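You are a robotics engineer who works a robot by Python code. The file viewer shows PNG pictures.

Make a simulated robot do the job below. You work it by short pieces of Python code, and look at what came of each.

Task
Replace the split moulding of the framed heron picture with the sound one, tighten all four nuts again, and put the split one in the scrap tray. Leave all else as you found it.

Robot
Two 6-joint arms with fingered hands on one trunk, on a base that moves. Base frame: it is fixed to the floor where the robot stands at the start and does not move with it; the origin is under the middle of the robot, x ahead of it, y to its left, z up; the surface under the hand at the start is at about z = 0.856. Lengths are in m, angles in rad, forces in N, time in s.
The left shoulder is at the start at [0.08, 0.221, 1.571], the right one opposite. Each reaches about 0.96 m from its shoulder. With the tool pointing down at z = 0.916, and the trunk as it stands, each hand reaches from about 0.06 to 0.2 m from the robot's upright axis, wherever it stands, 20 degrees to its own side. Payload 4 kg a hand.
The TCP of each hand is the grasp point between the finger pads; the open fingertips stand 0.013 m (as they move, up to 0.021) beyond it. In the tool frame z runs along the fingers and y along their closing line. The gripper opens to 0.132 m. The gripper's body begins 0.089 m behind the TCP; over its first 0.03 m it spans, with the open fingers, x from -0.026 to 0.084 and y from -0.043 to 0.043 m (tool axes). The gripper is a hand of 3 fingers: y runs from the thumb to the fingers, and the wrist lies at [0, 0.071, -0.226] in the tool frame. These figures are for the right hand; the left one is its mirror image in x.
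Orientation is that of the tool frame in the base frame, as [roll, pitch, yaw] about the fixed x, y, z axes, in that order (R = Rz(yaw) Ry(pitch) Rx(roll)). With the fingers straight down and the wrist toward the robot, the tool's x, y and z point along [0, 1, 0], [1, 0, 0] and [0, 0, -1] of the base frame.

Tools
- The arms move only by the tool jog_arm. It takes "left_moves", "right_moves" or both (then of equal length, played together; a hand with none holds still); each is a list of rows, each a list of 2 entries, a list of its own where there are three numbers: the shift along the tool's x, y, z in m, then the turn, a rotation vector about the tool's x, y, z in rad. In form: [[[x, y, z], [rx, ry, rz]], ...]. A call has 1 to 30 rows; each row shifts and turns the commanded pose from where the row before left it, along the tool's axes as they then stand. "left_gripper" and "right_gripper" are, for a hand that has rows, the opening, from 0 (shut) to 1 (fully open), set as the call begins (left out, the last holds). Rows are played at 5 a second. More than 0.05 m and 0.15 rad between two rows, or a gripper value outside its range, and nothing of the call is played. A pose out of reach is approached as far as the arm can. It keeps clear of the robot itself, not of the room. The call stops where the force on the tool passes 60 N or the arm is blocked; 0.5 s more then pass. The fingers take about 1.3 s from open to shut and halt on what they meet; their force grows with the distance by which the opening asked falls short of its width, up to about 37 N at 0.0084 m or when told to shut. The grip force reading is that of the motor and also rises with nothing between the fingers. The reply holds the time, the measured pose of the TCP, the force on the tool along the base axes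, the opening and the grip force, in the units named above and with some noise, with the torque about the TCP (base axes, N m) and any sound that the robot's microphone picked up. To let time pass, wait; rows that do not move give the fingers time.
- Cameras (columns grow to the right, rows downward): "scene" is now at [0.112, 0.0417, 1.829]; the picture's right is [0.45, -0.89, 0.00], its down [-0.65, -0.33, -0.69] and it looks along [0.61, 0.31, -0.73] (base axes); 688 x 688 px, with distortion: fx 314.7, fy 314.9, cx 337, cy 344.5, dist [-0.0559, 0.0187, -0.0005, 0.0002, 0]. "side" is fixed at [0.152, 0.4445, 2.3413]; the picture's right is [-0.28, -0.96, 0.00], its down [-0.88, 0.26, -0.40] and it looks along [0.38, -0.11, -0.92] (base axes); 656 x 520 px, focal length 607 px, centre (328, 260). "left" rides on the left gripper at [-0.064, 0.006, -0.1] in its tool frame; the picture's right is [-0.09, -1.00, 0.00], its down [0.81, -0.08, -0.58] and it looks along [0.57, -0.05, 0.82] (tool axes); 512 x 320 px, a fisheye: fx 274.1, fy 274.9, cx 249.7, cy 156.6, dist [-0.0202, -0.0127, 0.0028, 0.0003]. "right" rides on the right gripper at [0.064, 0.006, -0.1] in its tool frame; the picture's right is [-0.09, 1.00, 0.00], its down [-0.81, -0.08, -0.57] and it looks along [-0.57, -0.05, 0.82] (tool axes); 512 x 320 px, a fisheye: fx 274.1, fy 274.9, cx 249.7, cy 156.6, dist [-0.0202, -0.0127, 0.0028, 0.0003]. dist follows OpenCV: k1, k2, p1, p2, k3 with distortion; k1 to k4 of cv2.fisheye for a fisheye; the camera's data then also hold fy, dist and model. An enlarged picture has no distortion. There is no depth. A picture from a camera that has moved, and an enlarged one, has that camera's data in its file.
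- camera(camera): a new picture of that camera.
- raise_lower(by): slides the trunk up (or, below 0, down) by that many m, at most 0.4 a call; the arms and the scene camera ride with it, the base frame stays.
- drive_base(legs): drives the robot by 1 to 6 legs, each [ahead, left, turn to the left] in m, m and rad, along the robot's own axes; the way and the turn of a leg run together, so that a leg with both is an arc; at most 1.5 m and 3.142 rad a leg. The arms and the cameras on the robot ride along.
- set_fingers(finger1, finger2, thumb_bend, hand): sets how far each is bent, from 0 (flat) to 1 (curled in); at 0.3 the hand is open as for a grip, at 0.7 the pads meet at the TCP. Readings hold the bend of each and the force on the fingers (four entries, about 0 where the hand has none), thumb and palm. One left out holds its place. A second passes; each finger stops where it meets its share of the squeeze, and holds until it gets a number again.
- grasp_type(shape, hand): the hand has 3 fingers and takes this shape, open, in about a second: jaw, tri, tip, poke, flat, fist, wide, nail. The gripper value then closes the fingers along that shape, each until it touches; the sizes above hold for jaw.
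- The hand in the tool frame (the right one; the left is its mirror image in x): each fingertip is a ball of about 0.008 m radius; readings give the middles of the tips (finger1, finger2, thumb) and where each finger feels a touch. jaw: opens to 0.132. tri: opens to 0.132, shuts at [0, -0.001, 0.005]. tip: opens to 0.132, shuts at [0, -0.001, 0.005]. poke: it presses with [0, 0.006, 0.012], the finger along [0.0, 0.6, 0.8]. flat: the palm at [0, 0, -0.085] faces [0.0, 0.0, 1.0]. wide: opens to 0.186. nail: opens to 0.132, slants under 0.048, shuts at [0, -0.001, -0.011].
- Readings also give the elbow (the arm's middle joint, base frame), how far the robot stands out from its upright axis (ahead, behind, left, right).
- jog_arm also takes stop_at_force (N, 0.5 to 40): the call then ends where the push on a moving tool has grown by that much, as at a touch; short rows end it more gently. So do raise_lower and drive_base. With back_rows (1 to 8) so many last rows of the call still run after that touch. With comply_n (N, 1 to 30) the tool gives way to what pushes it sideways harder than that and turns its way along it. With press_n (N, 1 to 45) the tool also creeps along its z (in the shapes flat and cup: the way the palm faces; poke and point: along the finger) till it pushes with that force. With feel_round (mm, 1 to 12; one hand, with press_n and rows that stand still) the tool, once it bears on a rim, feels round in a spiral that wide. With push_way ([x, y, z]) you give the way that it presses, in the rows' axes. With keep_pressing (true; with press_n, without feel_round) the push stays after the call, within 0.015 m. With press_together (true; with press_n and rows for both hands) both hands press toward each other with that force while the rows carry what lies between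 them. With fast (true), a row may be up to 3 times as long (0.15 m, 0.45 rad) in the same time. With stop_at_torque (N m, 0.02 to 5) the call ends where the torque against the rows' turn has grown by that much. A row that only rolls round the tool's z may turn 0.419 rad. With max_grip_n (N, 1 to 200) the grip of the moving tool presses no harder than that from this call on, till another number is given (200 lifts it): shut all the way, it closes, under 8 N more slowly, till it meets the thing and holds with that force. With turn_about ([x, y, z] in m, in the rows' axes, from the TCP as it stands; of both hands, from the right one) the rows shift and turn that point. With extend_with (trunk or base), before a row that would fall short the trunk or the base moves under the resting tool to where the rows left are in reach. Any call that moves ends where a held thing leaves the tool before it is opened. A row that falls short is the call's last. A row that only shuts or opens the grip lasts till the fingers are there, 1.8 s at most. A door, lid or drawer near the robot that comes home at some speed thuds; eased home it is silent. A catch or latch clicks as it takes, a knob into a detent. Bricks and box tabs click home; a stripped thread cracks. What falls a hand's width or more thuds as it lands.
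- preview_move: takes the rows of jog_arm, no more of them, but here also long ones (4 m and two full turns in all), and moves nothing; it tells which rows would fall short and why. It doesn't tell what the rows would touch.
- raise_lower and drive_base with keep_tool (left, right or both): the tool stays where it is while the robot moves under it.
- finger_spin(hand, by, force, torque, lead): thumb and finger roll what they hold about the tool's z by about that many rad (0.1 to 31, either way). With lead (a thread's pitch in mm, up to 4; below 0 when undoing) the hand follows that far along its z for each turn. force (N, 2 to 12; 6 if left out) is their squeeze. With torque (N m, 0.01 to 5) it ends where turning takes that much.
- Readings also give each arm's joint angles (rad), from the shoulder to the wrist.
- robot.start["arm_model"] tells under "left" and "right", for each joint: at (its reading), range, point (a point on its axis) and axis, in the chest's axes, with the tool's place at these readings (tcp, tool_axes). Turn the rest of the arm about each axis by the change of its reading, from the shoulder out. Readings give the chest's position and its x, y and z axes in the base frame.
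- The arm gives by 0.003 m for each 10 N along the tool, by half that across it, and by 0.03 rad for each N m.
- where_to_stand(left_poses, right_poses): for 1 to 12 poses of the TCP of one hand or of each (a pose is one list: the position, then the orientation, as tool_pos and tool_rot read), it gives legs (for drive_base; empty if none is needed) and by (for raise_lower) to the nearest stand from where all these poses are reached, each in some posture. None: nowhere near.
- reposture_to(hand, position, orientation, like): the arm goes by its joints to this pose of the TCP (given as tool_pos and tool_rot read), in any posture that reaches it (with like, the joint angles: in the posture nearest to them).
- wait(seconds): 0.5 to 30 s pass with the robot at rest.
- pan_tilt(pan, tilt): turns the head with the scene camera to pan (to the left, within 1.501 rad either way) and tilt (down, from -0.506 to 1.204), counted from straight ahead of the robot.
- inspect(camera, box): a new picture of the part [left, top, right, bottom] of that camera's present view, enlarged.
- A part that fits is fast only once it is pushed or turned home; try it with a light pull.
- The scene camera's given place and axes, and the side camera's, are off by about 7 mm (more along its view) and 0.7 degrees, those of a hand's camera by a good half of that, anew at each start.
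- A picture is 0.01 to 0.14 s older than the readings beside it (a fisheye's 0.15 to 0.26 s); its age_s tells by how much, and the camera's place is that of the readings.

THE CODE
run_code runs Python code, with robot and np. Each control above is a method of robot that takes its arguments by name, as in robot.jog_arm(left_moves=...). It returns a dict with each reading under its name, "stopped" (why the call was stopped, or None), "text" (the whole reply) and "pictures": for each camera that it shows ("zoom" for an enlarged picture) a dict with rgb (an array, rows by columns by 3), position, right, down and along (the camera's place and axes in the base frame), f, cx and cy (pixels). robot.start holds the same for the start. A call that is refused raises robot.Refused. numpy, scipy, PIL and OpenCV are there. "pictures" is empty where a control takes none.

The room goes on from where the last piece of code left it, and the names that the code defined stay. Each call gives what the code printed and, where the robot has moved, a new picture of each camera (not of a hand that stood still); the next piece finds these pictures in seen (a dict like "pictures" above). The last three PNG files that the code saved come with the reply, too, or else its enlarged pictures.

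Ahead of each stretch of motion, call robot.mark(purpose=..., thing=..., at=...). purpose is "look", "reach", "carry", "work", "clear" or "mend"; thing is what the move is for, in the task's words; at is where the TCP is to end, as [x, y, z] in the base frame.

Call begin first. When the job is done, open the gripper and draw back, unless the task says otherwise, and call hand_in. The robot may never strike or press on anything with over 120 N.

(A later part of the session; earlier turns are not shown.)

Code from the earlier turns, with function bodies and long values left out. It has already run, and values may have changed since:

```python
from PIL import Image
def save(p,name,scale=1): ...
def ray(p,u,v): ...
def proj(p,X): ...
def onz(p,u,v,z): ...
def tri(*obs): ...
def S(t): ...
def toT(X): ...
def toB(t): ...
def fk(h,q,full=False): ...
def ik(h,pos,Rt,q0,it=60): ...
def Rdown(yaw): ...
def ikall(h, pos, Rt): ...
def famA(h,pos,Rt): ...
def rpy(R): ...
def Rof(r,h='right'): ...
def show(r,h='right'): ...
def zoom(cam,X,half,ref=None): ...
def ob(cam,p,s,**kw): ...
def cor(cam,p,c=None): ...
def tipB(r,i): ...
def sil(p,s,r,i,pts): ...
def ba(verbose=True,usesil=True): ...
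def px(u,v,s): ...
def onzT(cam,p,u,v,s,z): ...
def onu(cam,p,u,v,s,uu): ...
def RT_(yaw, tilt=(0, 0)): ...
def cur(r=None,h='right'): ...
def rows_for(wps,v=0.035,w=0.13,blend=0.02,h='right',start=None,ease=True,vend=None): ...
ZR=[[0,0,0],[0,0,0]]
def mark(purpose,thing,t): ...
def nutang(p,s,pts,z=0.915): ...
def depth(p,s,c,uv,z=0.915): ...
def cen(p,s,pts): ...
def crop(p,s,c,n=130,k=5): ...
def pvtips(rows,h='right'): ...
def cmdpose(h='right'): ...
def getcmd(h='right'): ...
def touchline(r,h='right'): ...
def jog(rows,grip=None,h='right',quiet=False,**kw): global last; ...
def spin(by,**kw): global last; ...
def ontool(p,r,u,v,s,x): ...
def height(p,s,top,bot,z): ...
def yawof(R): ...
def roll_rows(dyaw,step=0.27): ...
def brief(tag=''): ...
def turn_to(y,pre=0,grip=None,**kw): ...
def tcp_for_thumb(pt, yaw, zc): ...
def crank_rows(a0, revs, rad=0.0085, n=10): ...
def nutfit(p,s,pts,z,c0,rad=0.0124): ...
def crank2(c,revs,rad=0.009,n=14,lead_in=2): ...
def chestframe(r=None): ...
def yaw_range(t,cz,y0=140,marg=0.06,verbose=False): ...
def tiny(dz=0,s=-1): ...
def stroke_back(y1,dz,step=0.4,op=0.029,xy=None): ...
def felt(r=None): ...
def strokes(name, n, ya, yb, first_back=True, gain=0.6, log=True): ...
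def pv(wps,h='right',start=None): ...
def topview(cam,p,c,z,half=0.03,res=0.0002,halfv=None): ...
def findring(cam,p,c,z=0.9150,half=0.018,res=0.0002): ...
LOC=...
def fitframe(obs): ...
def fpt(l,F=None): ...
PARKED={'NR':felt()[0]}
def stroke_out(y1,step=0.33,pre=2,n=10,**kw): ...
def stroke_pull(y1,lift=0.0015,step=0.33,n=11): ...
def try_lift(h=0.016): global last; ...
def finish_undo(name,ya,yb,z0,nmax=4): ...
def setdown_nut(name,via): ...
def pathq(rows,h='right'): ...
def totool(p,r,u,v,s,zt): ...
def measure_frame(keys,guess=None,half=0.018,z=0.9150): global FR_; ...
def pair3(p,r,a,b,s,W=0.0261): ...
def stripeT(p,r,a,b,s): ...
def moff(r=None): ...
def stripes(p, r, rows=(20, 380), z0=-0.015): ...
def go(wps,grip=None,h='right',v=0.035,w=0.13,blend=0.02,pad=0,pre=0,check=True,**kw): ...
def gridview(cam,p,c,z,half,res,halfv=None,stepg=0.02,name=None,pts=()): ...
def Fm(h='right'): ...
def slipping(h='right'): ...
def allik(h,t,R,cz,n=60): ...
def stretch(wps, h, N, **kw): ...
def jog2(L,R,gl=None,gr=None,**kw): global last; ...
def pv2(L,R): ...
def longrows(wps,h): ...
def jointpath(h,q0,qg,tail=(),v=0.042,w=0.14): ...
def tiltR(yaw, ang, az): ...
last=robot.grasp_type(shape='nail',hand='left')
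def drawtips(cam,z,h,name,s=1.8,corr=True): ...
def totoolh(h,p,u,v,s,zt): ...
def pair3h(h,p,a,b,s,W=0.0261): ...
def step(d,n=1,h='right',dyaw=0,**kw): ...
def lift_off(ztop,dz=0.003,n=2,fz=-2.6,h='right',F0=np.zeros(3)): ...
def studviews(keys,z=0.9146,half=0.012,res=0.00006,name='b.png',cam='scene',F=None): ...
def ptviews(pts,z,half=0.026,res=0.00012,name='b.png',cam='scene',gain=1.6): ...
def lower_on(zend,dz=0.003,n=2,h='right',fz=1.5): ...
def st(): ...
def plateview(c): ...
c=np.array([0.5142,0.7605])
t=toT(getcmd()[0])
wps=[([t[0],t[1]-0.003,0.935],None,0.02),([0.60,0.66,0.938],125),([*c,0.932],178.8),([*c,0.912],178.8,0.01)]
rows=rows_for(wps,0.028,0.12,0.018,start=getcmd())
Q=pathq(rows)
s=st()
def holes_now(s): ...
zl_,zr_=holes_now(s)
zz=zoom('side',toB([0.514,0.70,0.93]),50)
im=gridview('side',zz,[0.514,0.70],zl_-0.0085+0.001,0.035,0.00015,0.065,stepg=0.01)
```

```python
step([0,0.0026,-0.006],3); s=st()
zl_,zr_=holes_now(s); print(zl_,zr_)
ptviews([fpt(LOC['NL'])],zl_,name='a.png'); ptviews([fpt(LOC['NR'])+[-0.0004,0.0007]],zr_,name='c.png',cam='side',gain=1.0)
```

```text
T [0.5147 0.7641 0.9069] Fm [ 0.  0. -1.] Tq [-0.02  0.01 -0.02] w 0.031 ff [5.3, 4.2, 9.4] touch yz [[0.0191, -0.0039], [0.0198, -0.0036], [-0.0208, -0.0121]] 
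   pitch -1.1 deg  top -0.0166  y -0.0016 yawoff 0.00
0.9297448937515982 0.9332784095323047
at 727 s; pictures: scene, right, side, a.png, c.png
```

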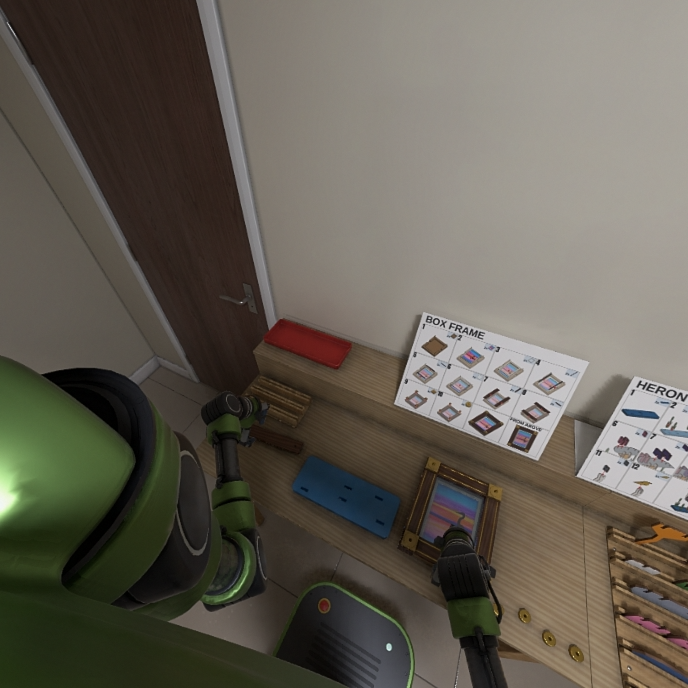

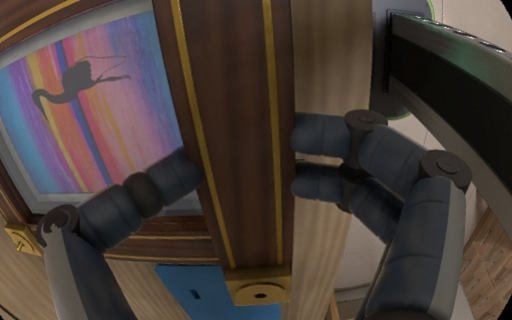

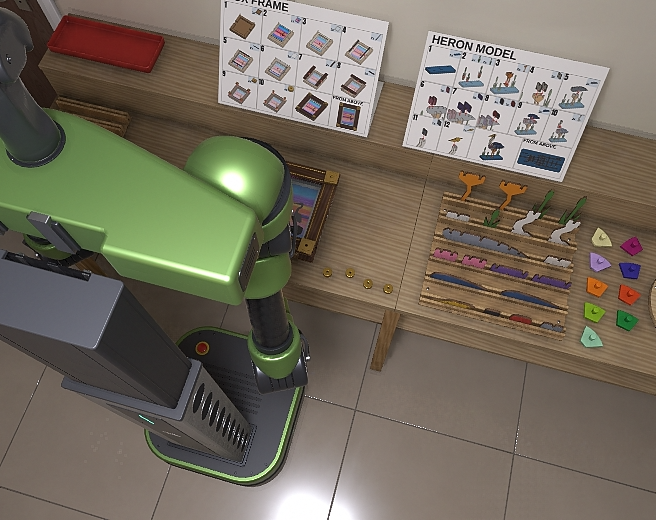

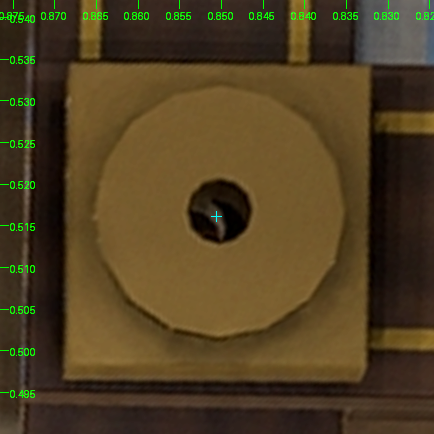

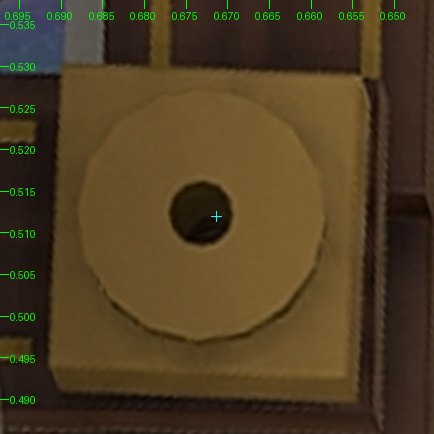

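```python
step([-0.0004,-0.0007,-0.004],2); s=st()
for i in range(3):
    if abs(np.degrees(np.arctan2(s[0,2]-s[2,2],s[0,0]-s[2,0]))+0.8)>1.6 or Fm()[2]>1: break
    F=Fm(); d=np.clip(F[:2]/4000*(np.abs(F[:2])>0.7),-0.001,0.001)
    step([d[0],d[1],-0.004],2); s=st()
zl_,zr_=holes_now(s); print(zl_,zr_)
ptviews([fpt(LOC['NL'])],zl_,name='a.png'); ptviews([fpt(LOC['NR'])+[-0.0004,0.0007]],zr_,name='c.png',cam='side',gain=1.0)
```

```text
T [0.5146 0.764  0.9033] Fm [ 1.  -0.3  2.1] Tq [ 0.01 -0.   -0.01] w 0.0315 ff [5.2, 4.4, 10.8] touch yz [[0.0191, -0.0053], [0.0186, -0.0044], [-0.0209, -0.012]] 
   pitch -0.5 deg  top -0.0181  y -0.0019 yawoff 0.03
0.9284690617837893 0.9300378808156301
at 728 s; pictures: scene, side, a.png, c.png
```

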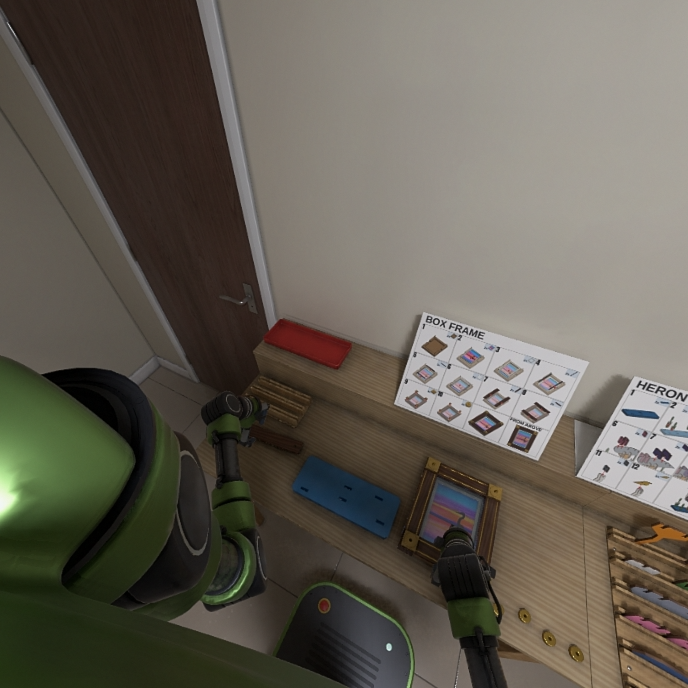

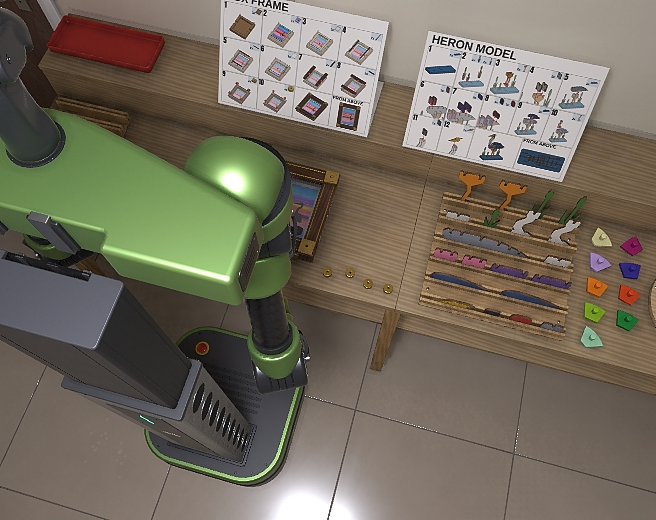

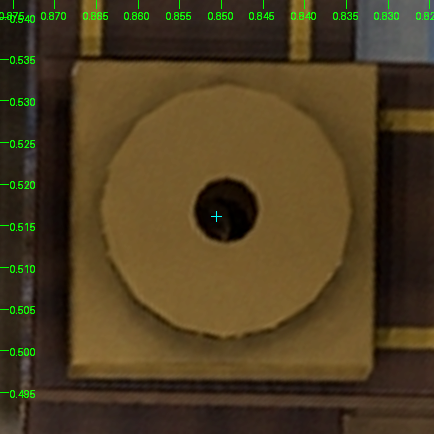

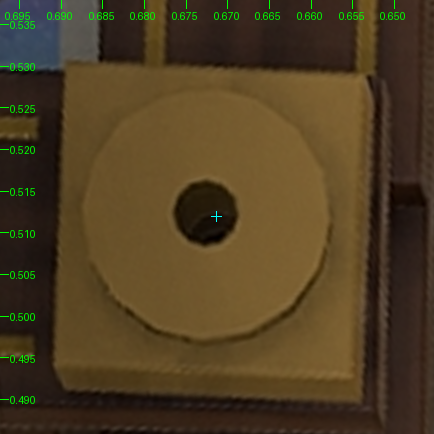

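```python
step([0.0003,-0.0012,0.0004],2); s=st()
zl_,zr_=holes_now(s); print(zl_,zr_)
ptviews([fpt(LOC['NL'])],zl_,name='a.png'); ptviews([fpt(LOC['NR'])+[-0.0004,0.0007]],zr_,name='c.png',cam='side',gain=1.0)
```

```text
T [0.515  0.7621 0.9019] Fm [ 0.3 -0.1 -1. ] Tq [-0.   -0.01 -0.02] w 0.0315 ff [5.5, 4.4, 9.7] touch yz [[0.019, -0.0034], [0.0187, -0.0041], [-0.0209, -0.012]] 
   pitch -0.8 deg  top -0.0173  y -0.0001 yawoff 0.09
0.9266474732466918 0.9292286099387528
at 729 s; pictures: scene, side, a.png, c.png
```

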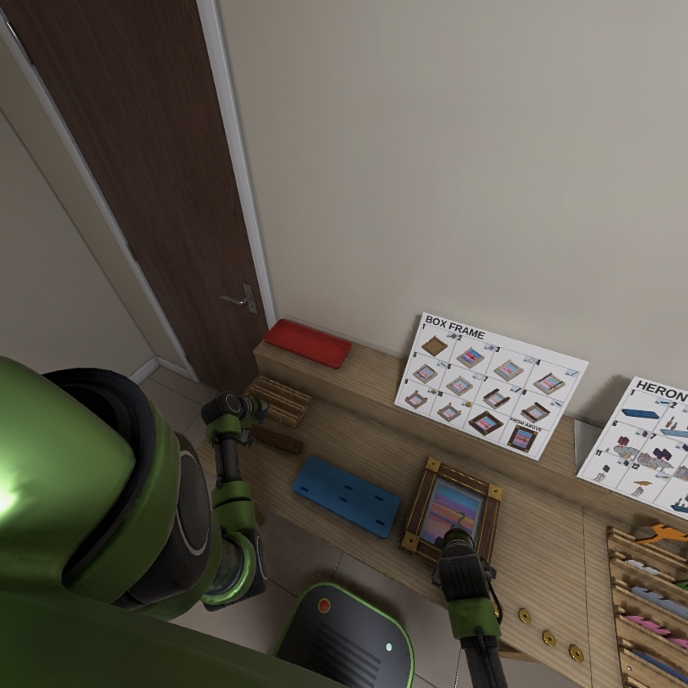

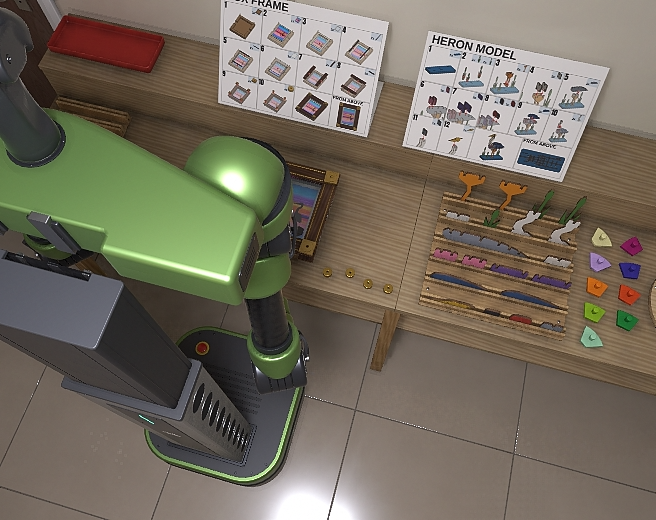

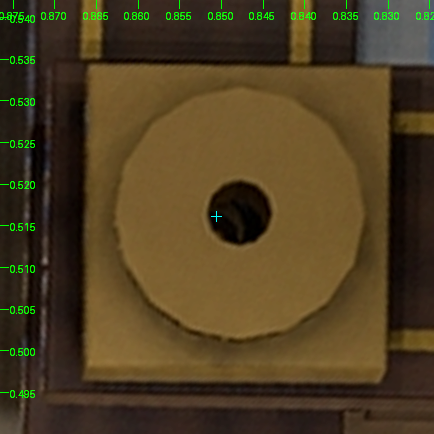

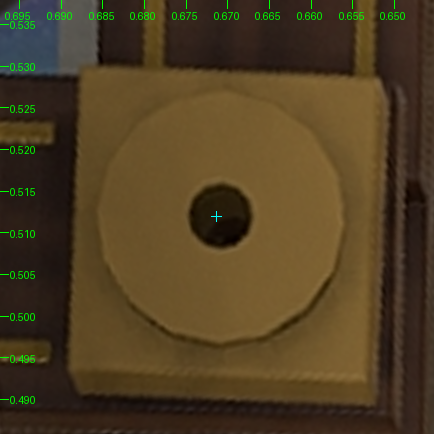

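```python
step([-0.0002,0.0008,-0.003],2)
step([0,0.0014,0],1); s=st()
zl_,zr_=holes_now(s); print(zl_,zr_)
ptviews([fpt(LOC['NL'])],zl_,name='a.png',half=0.022,res=0.00007,gain=2.2); ptviews([fpt(LOC['NR'])+[-0.0004,0.0007]],zr_,name='c.png',cam='side',gain=1.3)
```

```text
T [0.5147 0.7635 0.8995] Fm [-0.6 -1.  -0.8] Tq [0.03 0.05 0.04] w 0.0307 ff [6.3, 5.1, 8.9] touch yz [[0.0193, -0.0061], [0.0191, -0.0042], [-0.0209, -0.0121]] 
T [0.5145 0.7637 0.8991] Fm [ 0.6 -2.1  0. ] Tq [0.02 0.   0.05] w 0.0299 ff [10.1, 4.7, 10.1] touch yz [[0.0182, -0.0046], [0.0185, -0.0037], [-0.0196, -0.0119]] 
   pitch -0.1 deg  top -0.0151  y -0.0014 yawoff 0.14
0.9226991341701465 0.9229178363133511
at 731 s; pictures: scene, side, a.png, c.png
```

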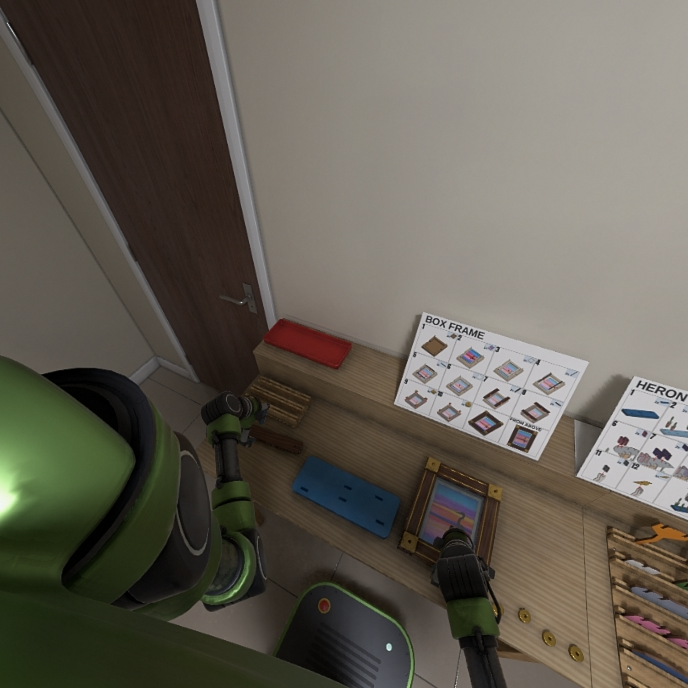

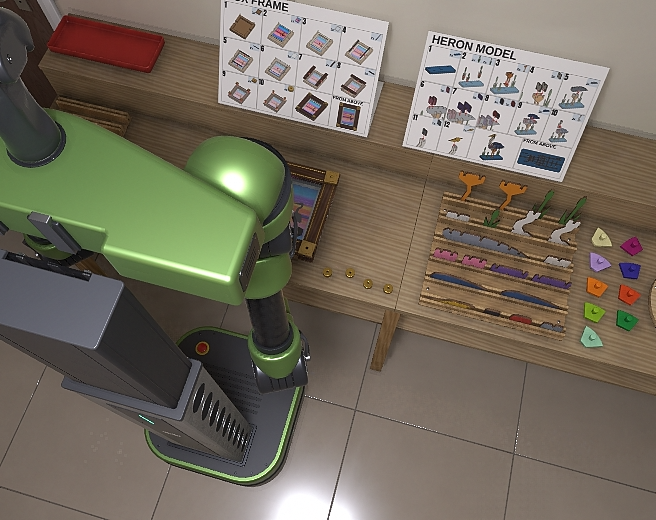

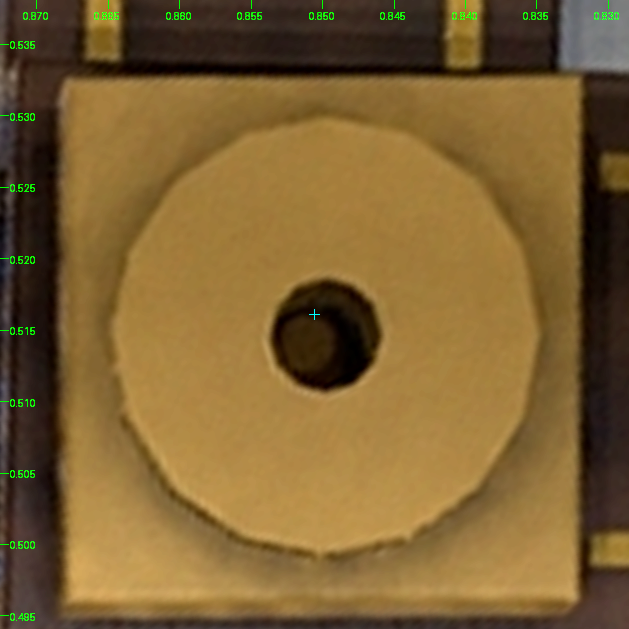

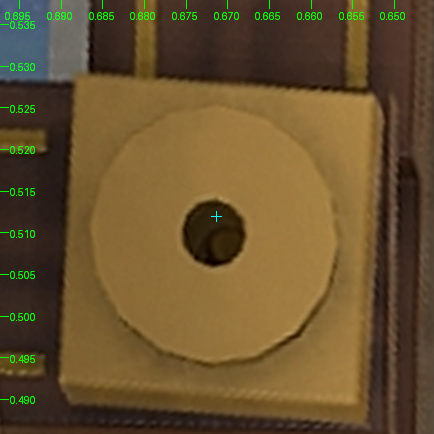

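```python
step([0.0004,-0.0006,-0.004],2); s=st()
zl_,zr_=holes_now(s); print(zl_,zr_)
ptviews([fpt(LOC['NL'])],zl_,name='a.png',half=0.024,res=0.0001,gain=2.2); ptviews([fpt(LOC['NR'])+[-0.0004,0.0007]],zr_,name='c.png',cam='side',gain=1.3)
```

```text
T [0.5151 0.7618 0.8956] Fm [ 0.1 -1.  -0.4] Tq [ 0.07 -0.   -0.01] w 0.0298 ff [8.2, 5.1, 9.7] touch yz [[0.02, -0.0055], [0.0193, -0.0039], [-0.0199, -0.0125]] 
   pitch -0.3 deg  top -0.0137  y 0.0004 yawoff 0.19
0.9172528249794946 0.9182281946529187
at 732 s; pictures: scene, right, side, a.png, c.png
```

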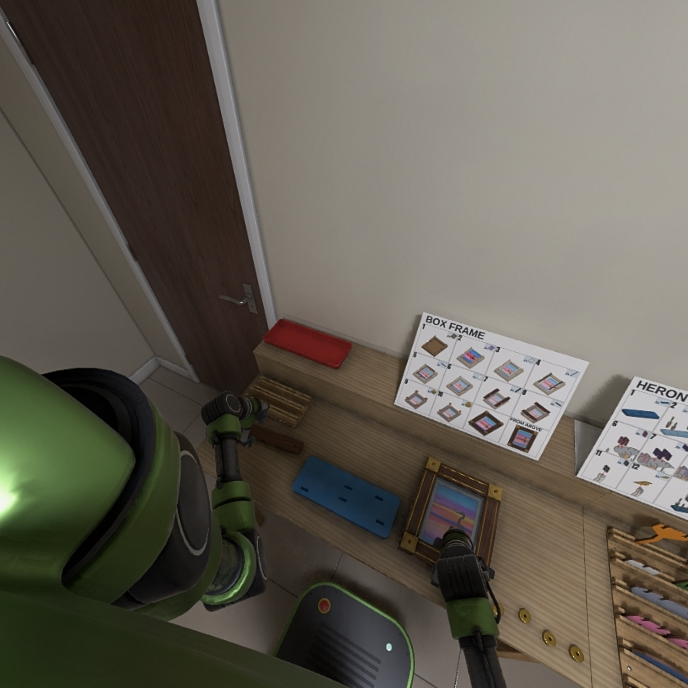

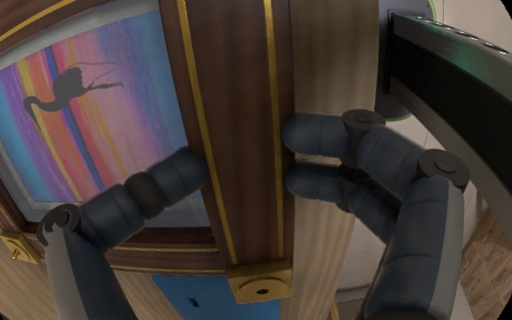

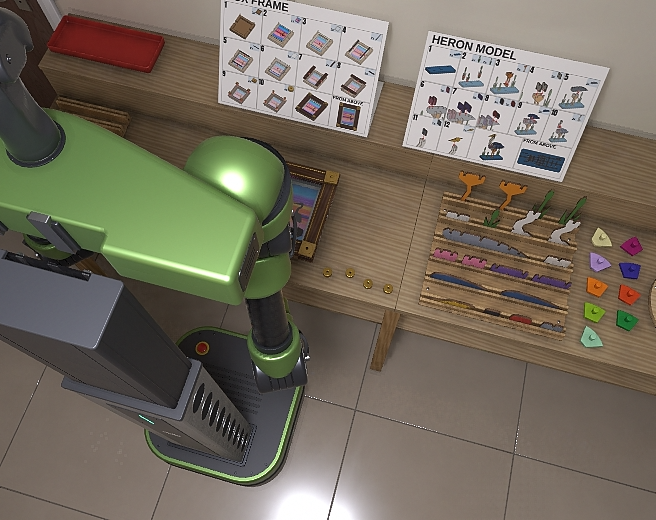

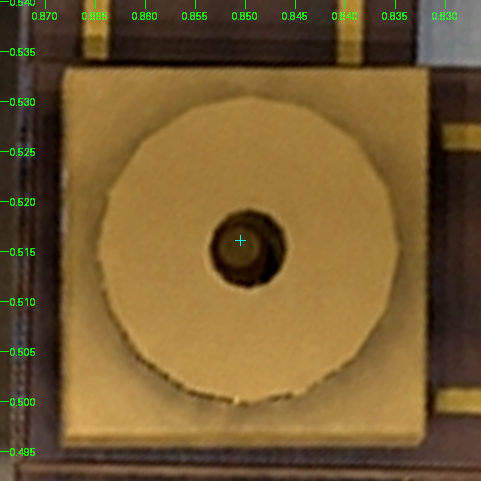

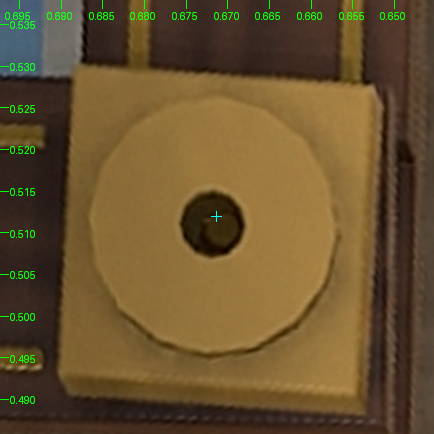

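```python
ok=lower_on(0.8805,0.005,2,fz=1.5); s=st()
ptviews([fpt(LOC['NL'])],0.904,name='a.png',half=0.028,res=0.0001,gain=2.0); ptviews([fpt(LOC['NR'])+[-0.0004,0.0007]],0.904,name='c.png',cam='side',gain=1.3)
```

```text
T [0.5108 0.7631 0.8921] Fm [-6.2 -0.8  1.7] Tq [ 0.06 -0.06  0.04] w 0.0174 ff [6.5, 8.9, 2.1] touch yz [[0.0139, -0.0058], [0.0144, -0.0062], [-0.0094, -0.0065]] 
touch
   pitch 0.4 deg  top -0.0032  y -0.0061 yawoff 0.06
at 733 s; pictures: scene, right, side, a.png, c.png
```

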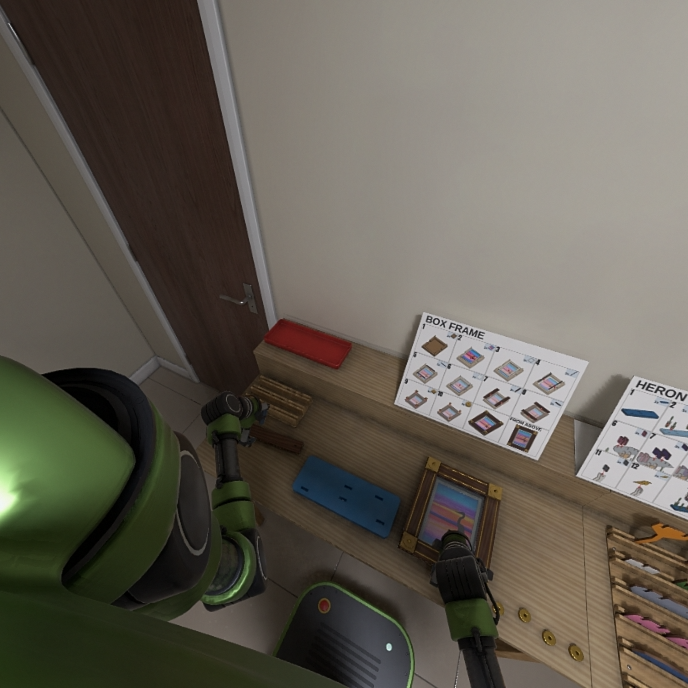

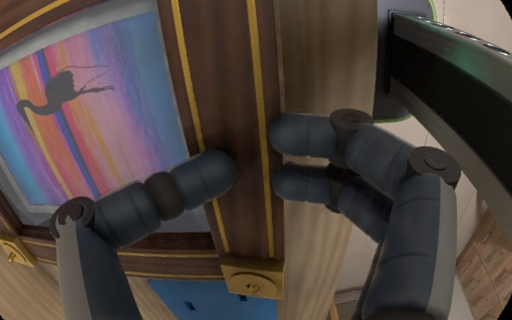

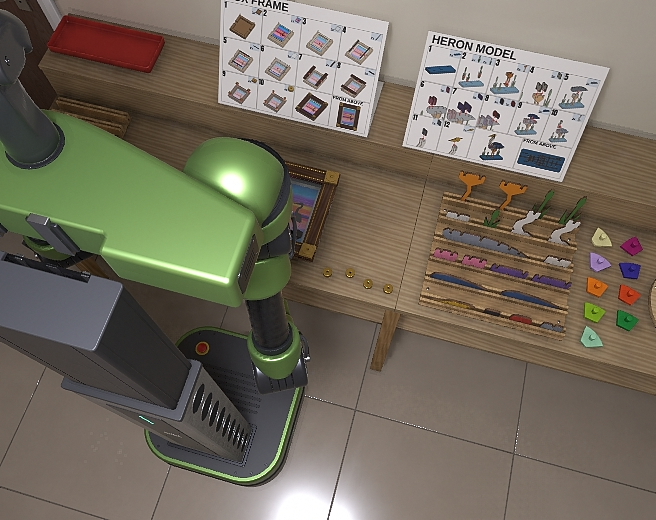

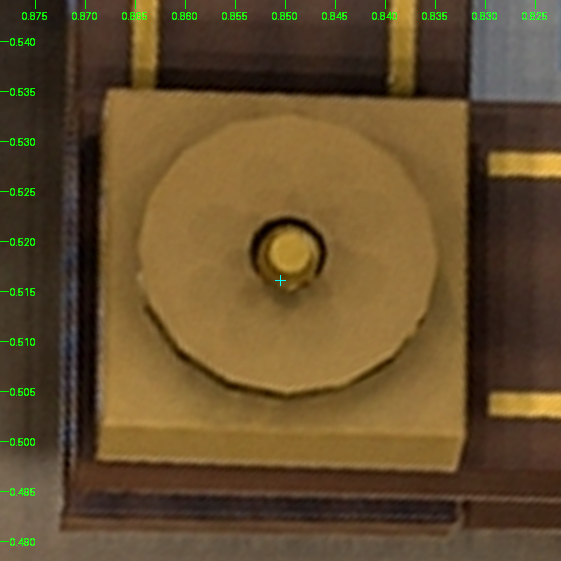

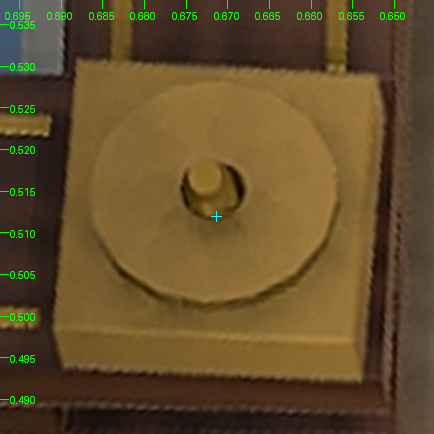

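```python
mark('mend','near short moulding',[0.514,0.762,0.893])
jog([[[0,0,-0.002],[0,0,0]]]+[ZR]*4,0.046)
print(Fm(),toT(getcmd()[0]))
ptviews([fpt(LOC['NL'])],0.904,name='a.png',half=0.028,res=0.0001,gain=2.0); ptviews([fpt(LOC['NR'])+[-0.0004,0.0007]],0.904,name='c.png',cam='side',gain=1.3)
zr=zoom('right',cur()[0]+cur()[1]@np.array([0,0,-0.005]),110); print(stripes(zr,last,rows=(20,200,380),z0=-0.003)); save(zr,'b.png')
```

```text
t 734.9 stop None | T [0.5149 0.7644 0.8922] yaw 178.92 zax [-0.0004 -0.001  -1.    ] | F [0.1 0.3 0.5] Tq [-0.03 -0.02  0.06] | w 0.0459 gf 0.0 ff [0.1, 0.0, 0.0, 0.0, 0.0, 0.1] | q [-0.473, -0.438, 0.0, 1.874, -0.414, -0.841, -2.471] chest z 1.5567
[-0.6735 -0.3744 -0.1   ] [0.5143 0.7626 0.8924]
[[ 0.0442  0.0007 -0.0026]
 [ 0.012   0.0008 -0.0024]
 [-0.0363  0.0011 -0.0022]]
at 735 s; pictures: scene, right, side, a.png, c.png, b.png
```

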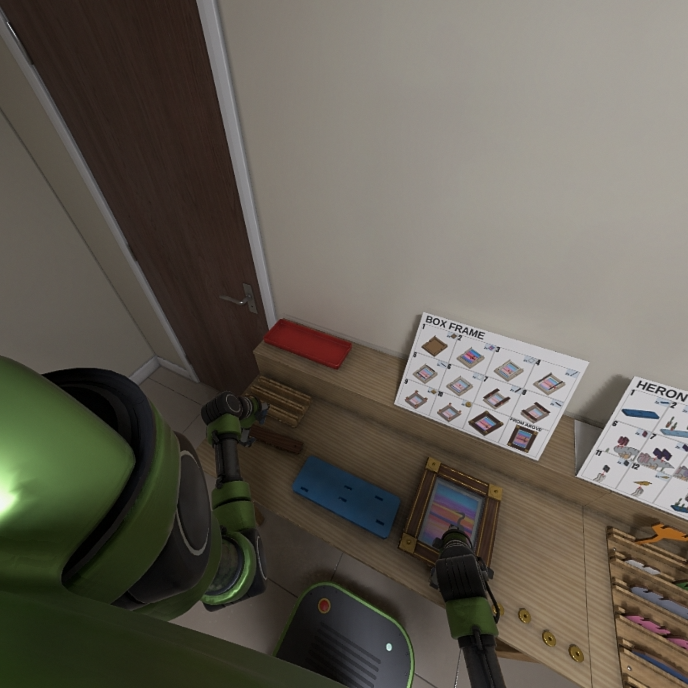

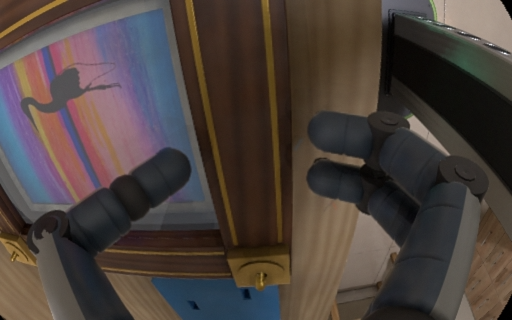

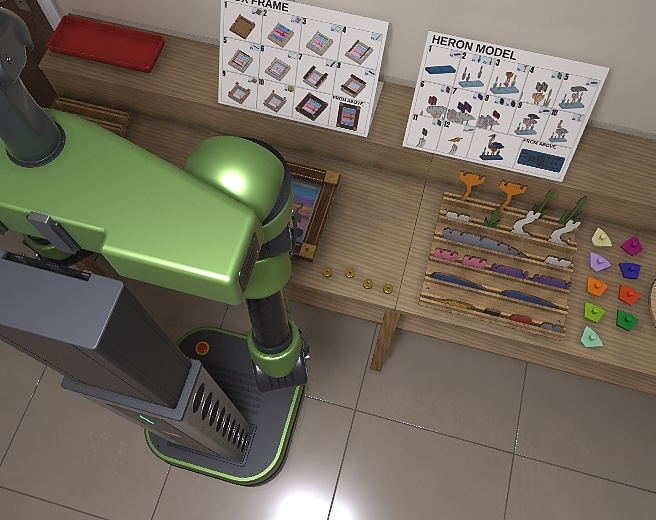

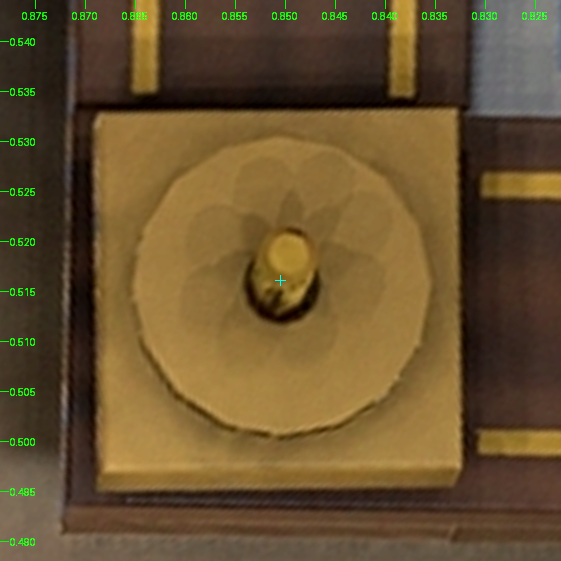

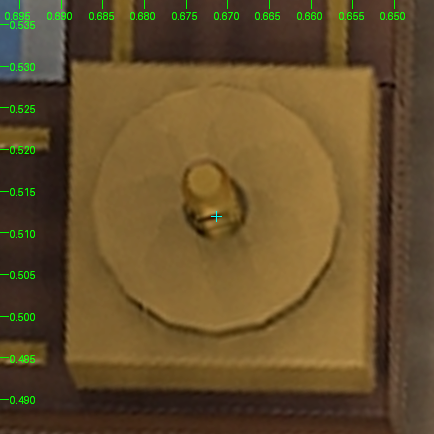

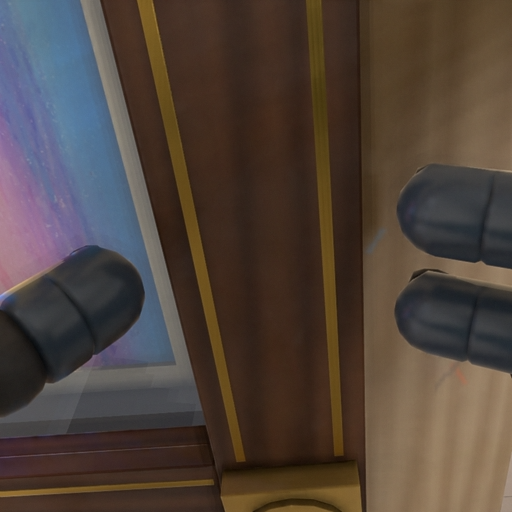

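```python
NP={'FL':np.array([0.4841,0.6092]),'FR':np.array([0.4981,0.5511]),'NL':np.array([0.4805,0.4983]),'NR':np.array([0.4795,0.446])}
NM={'FL':'far left nut','FR':'far right nut','NL':'near left nut','NR':'near right nut'}
t=toT(getcmd()[0]); g=NP['FL']
mark('reach',NM['FL'],[*g,0.849])
go([([t[0],t[1],0.932],None,0.02),([0.49,0.635,0.935],135),([*g,0.90],125,0.025),([*g,0.872],125,0.018)],grip=0.035,blend=0.018,v=0.035,w=0.14,pad=2)
def nut_in_tool(zt):
    P,Q=cur(); X=P+Q@np.array([0,0,toT(P)[2]-zt]); zr=zoom('right',X,70)
    # use the picture's own pose so that reading noise cancels
    c0=toT(X)[:2]; o,sc=findring('right',zr,c0,zt,0.014)
    rr=zr['reply']; return o,sc,zr
o,sc,zr=nut_in_tool(0.862); print(o,sc,toT(cur()[0]),toT(getcmd()[0])); print(list(zr['reply'].keys())[:8])
```

```text
t 737.8 stop None | T [0.4832 0.6089 0.8718] yaw 125.06 zax [ 0.0003 -0.0005 -1.    ] | F [ 0.7  0.1 -0.2] Tq [ 0.03 -0.01 -0.02] | w 0.0353 gf 0.1 ff [0.1, 0.1, 0.0, 0.1, 0.1, 0.0] | q [0.017, -0.482, 0.0, 1.838, -0.66, -1.005, -1.943] chest z 1.5567
[0.4846 0.6094] 0.76 [0.4832 0.6089 0.8718] [0.4841 0.6092 0.872 ]
['stopped', '3.49 times; it has an f, cx and cy of its own']
at 738 s; pictures: scene, right, side, 1113_zoom.png
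```

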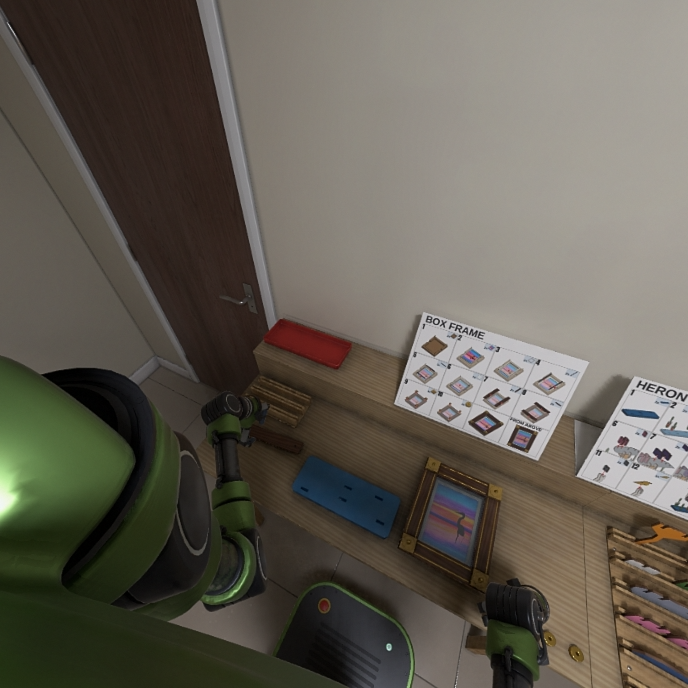

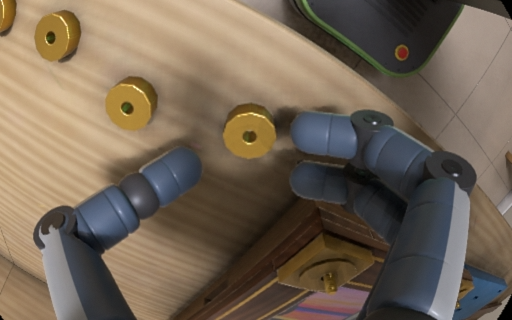

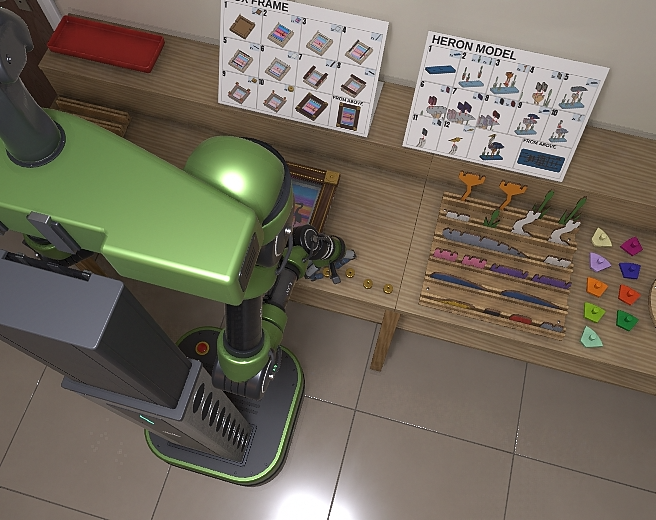

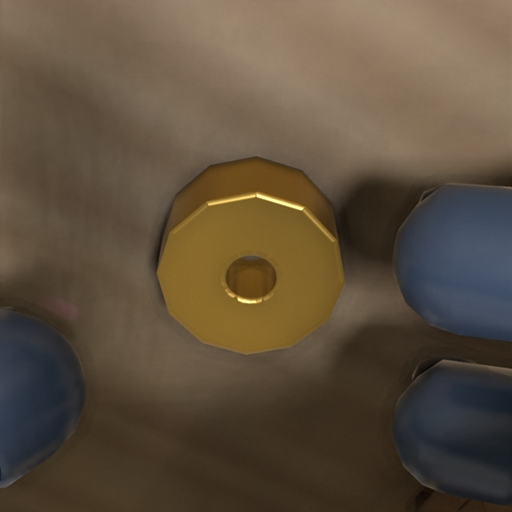

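```python
studviews(['FL','FR','NL','NR'])
def take_nut(k,yaw,g=None):
    g=NP[k] if g is None else g
    go([([*g,0.852],yaw,0.008),([*g,0.8478],yaw,0.003)],blend=0.001,check=False)
    jog([ZR]*4,0.0,max_grip_n=8); print('felt',felt())
take_nut('FL',125,np.array([0.4845,0.6095]))
zr=zoom('right',cur()[0]+cur()[1]@np.array([0,0,-0.012]),60); save(zr,'a.png',1.5)
```

```text
FL [0.7461 0.8458]
FR [0.7423 0.6658]
NL [0.5161 0.8506]
NR [0.5123 0.6706]
t 739.7 stop None | T [0.4844 0.6094 0.8502] yaw 125.06 zax [ 0.0015 -0.0021 -1.    ] | F [ 0.1 -0.2  3.4] Tq [-0.04 -0.06  0.  ] | w 0.0352 gf 0.1 ff [0.0, 0.1, 0.0, 0.0, 2.5, 0.1] | q [0.014, -0.457, 0.0, 1.751, -0.688, -0.958, -1.89] chest z 1.5568
   tips [[0.0123, 0.0261, -0.0102], [-0.0126, 0.025, -0.0106], [0.0001, -0.0263, -0.0115]] touch [None, None, [-0.0003, -0.0255, -0.0011]]
t 741.6 stop None | T [0.4842 0.6106 0.8466] yaw 125.06 zax [ 0.0003 -0.0005 -1.    ] | F [-0.4 -0.7  1.5] Tq [-0.01 -0.01  0.01] | w 0.018 gf 7.0 ff [2.8, 3.4, 0.0, 0.0, 6.4, 0.0] | q [0.014, -0.457, 0.0, 1.749, -0.688, -0.956, -1.89] chest z 1.5567
   tips [[0.0121, 0.0158, -0.0109], [-0.0113, 0.0159, -0.0112], [-0.0001, -0.0185, -0.0134]] touch [[0.007, 0.0116, -0.007], [-0.0068, 0.0099, -0.0071], [0.0005, -0.0117, -0.0108]]
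felt (array([0.4844, 0.6091]), array([ 0.0007, -0.0013]))
at 742 s; pictures: scene, right, side, b.png, a.png
```

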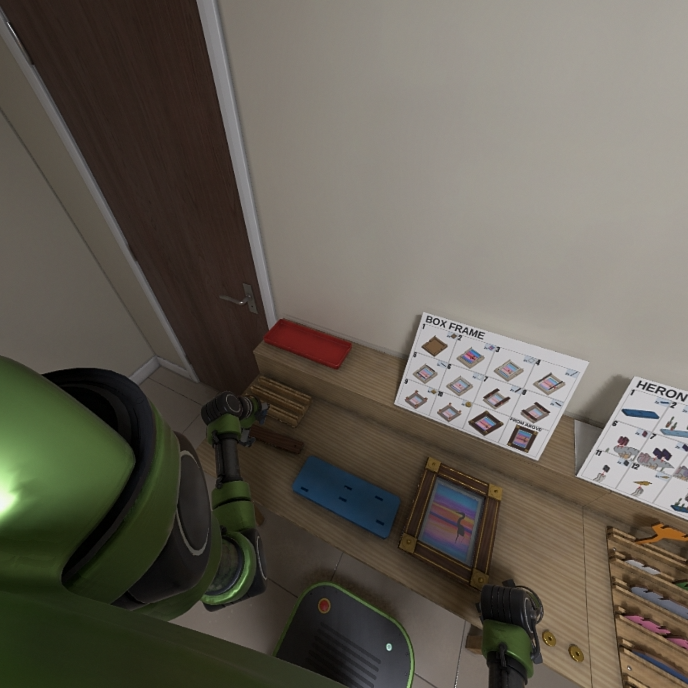

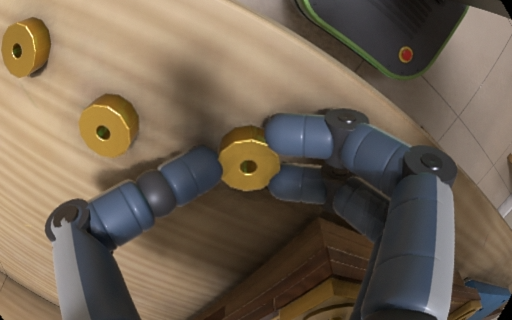

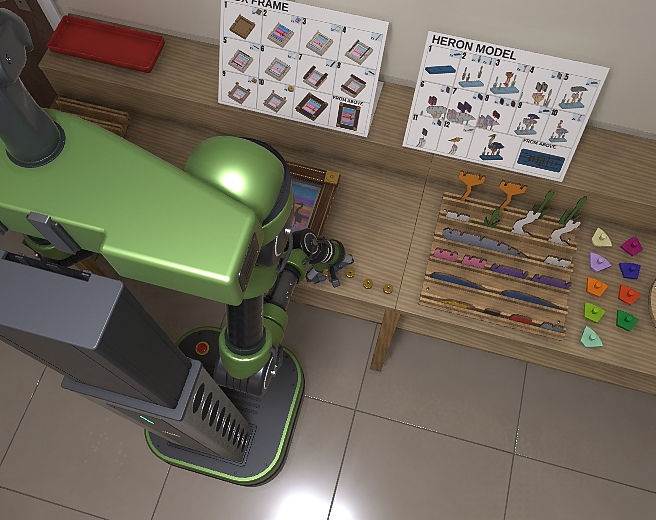

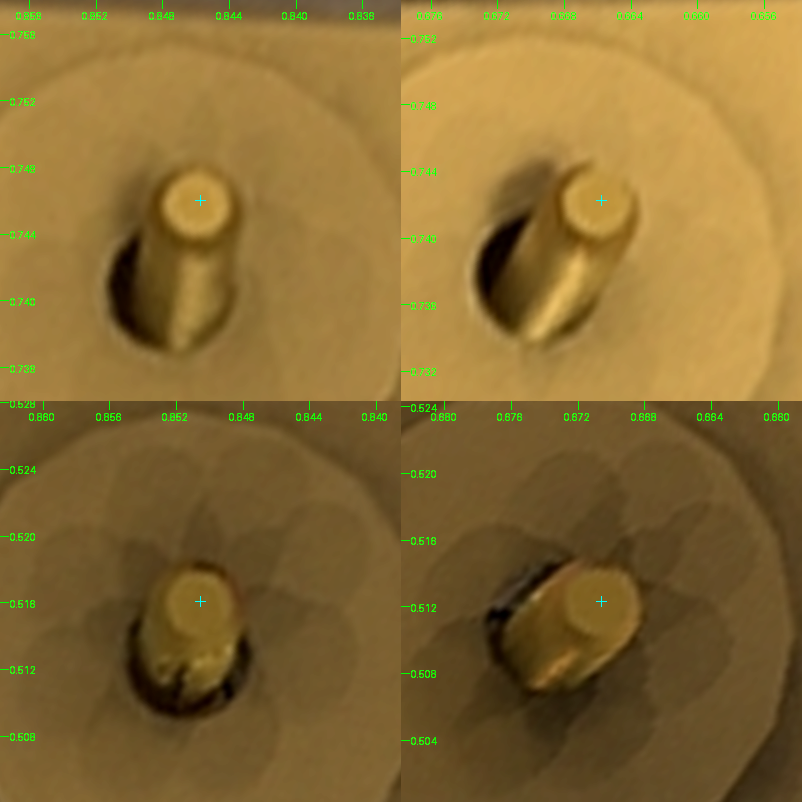

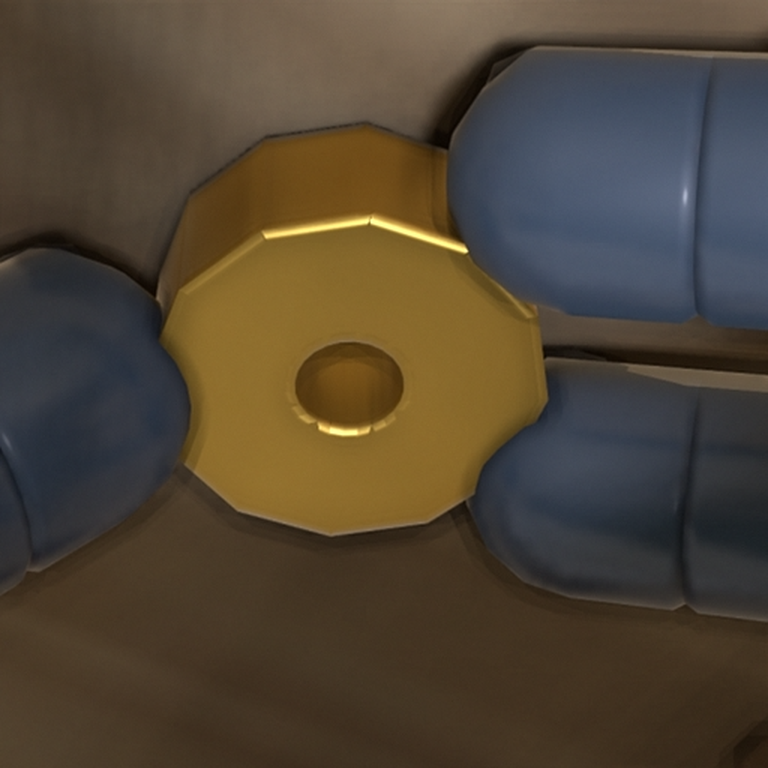

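```python
STUD={'FL':np.array([0.7459,0.8461]),'FR':np.array([0.7422,0.6661])}
def hand_for(xy,yaw,off): return np.array(xy)-toT(RT_(yaw)@np.array([off[0],off[1],0]))[:2]
off=felt()[1]; c=hand_for(STUD['FL'],188,off); print(c)
mark('carry',NM['FL'],[*c,0.904])
t=toT(getcmd()[0])
go([([t[0],t[1],0.90],None,0.022),([0.51,0.635,0.945],130),([c[0]-0.01,c[1]-0.01,0.95],186),([*c,0.944],188,0.01)],blend=0.025,v=0.04,w=0.14,pad=2)
P,Q=cur(); zr=zoom('right',P+Q@np.array([0,0,0.005]),60); save(zr,'a.png',2)
```

```text
[0.7445 0.8466]
t 745.7 stop None | T [0.7446 0.8474 0.9442] yaw -171.92 zax [ 0.005  -0.0023 -1.    ] | F [0.  0.4 0.7] Tq [-0.   -0.01  0.02] | w 0.018 gf 7.8 ff [2.9, 3.5, 0.0, 0.1, 5.3, 0.0] | q [-0.386, 0.175, 0.0, 1.435, -0.194, -0.929, -2.845] chest z 1.557
   tips [[0.0121, 0.0158, -0.0109], [-0.0113, 0.0159, -0.0112], [0.0005, -0.0164, -0.0129]] touch [[0.0068, 0.0102, -0.008], [-0.0068, 0.0097, -0.0072], [0.0012, -0.0115, -0.0131]]
at 746 s; pictures: scene, right, side, a.png
```

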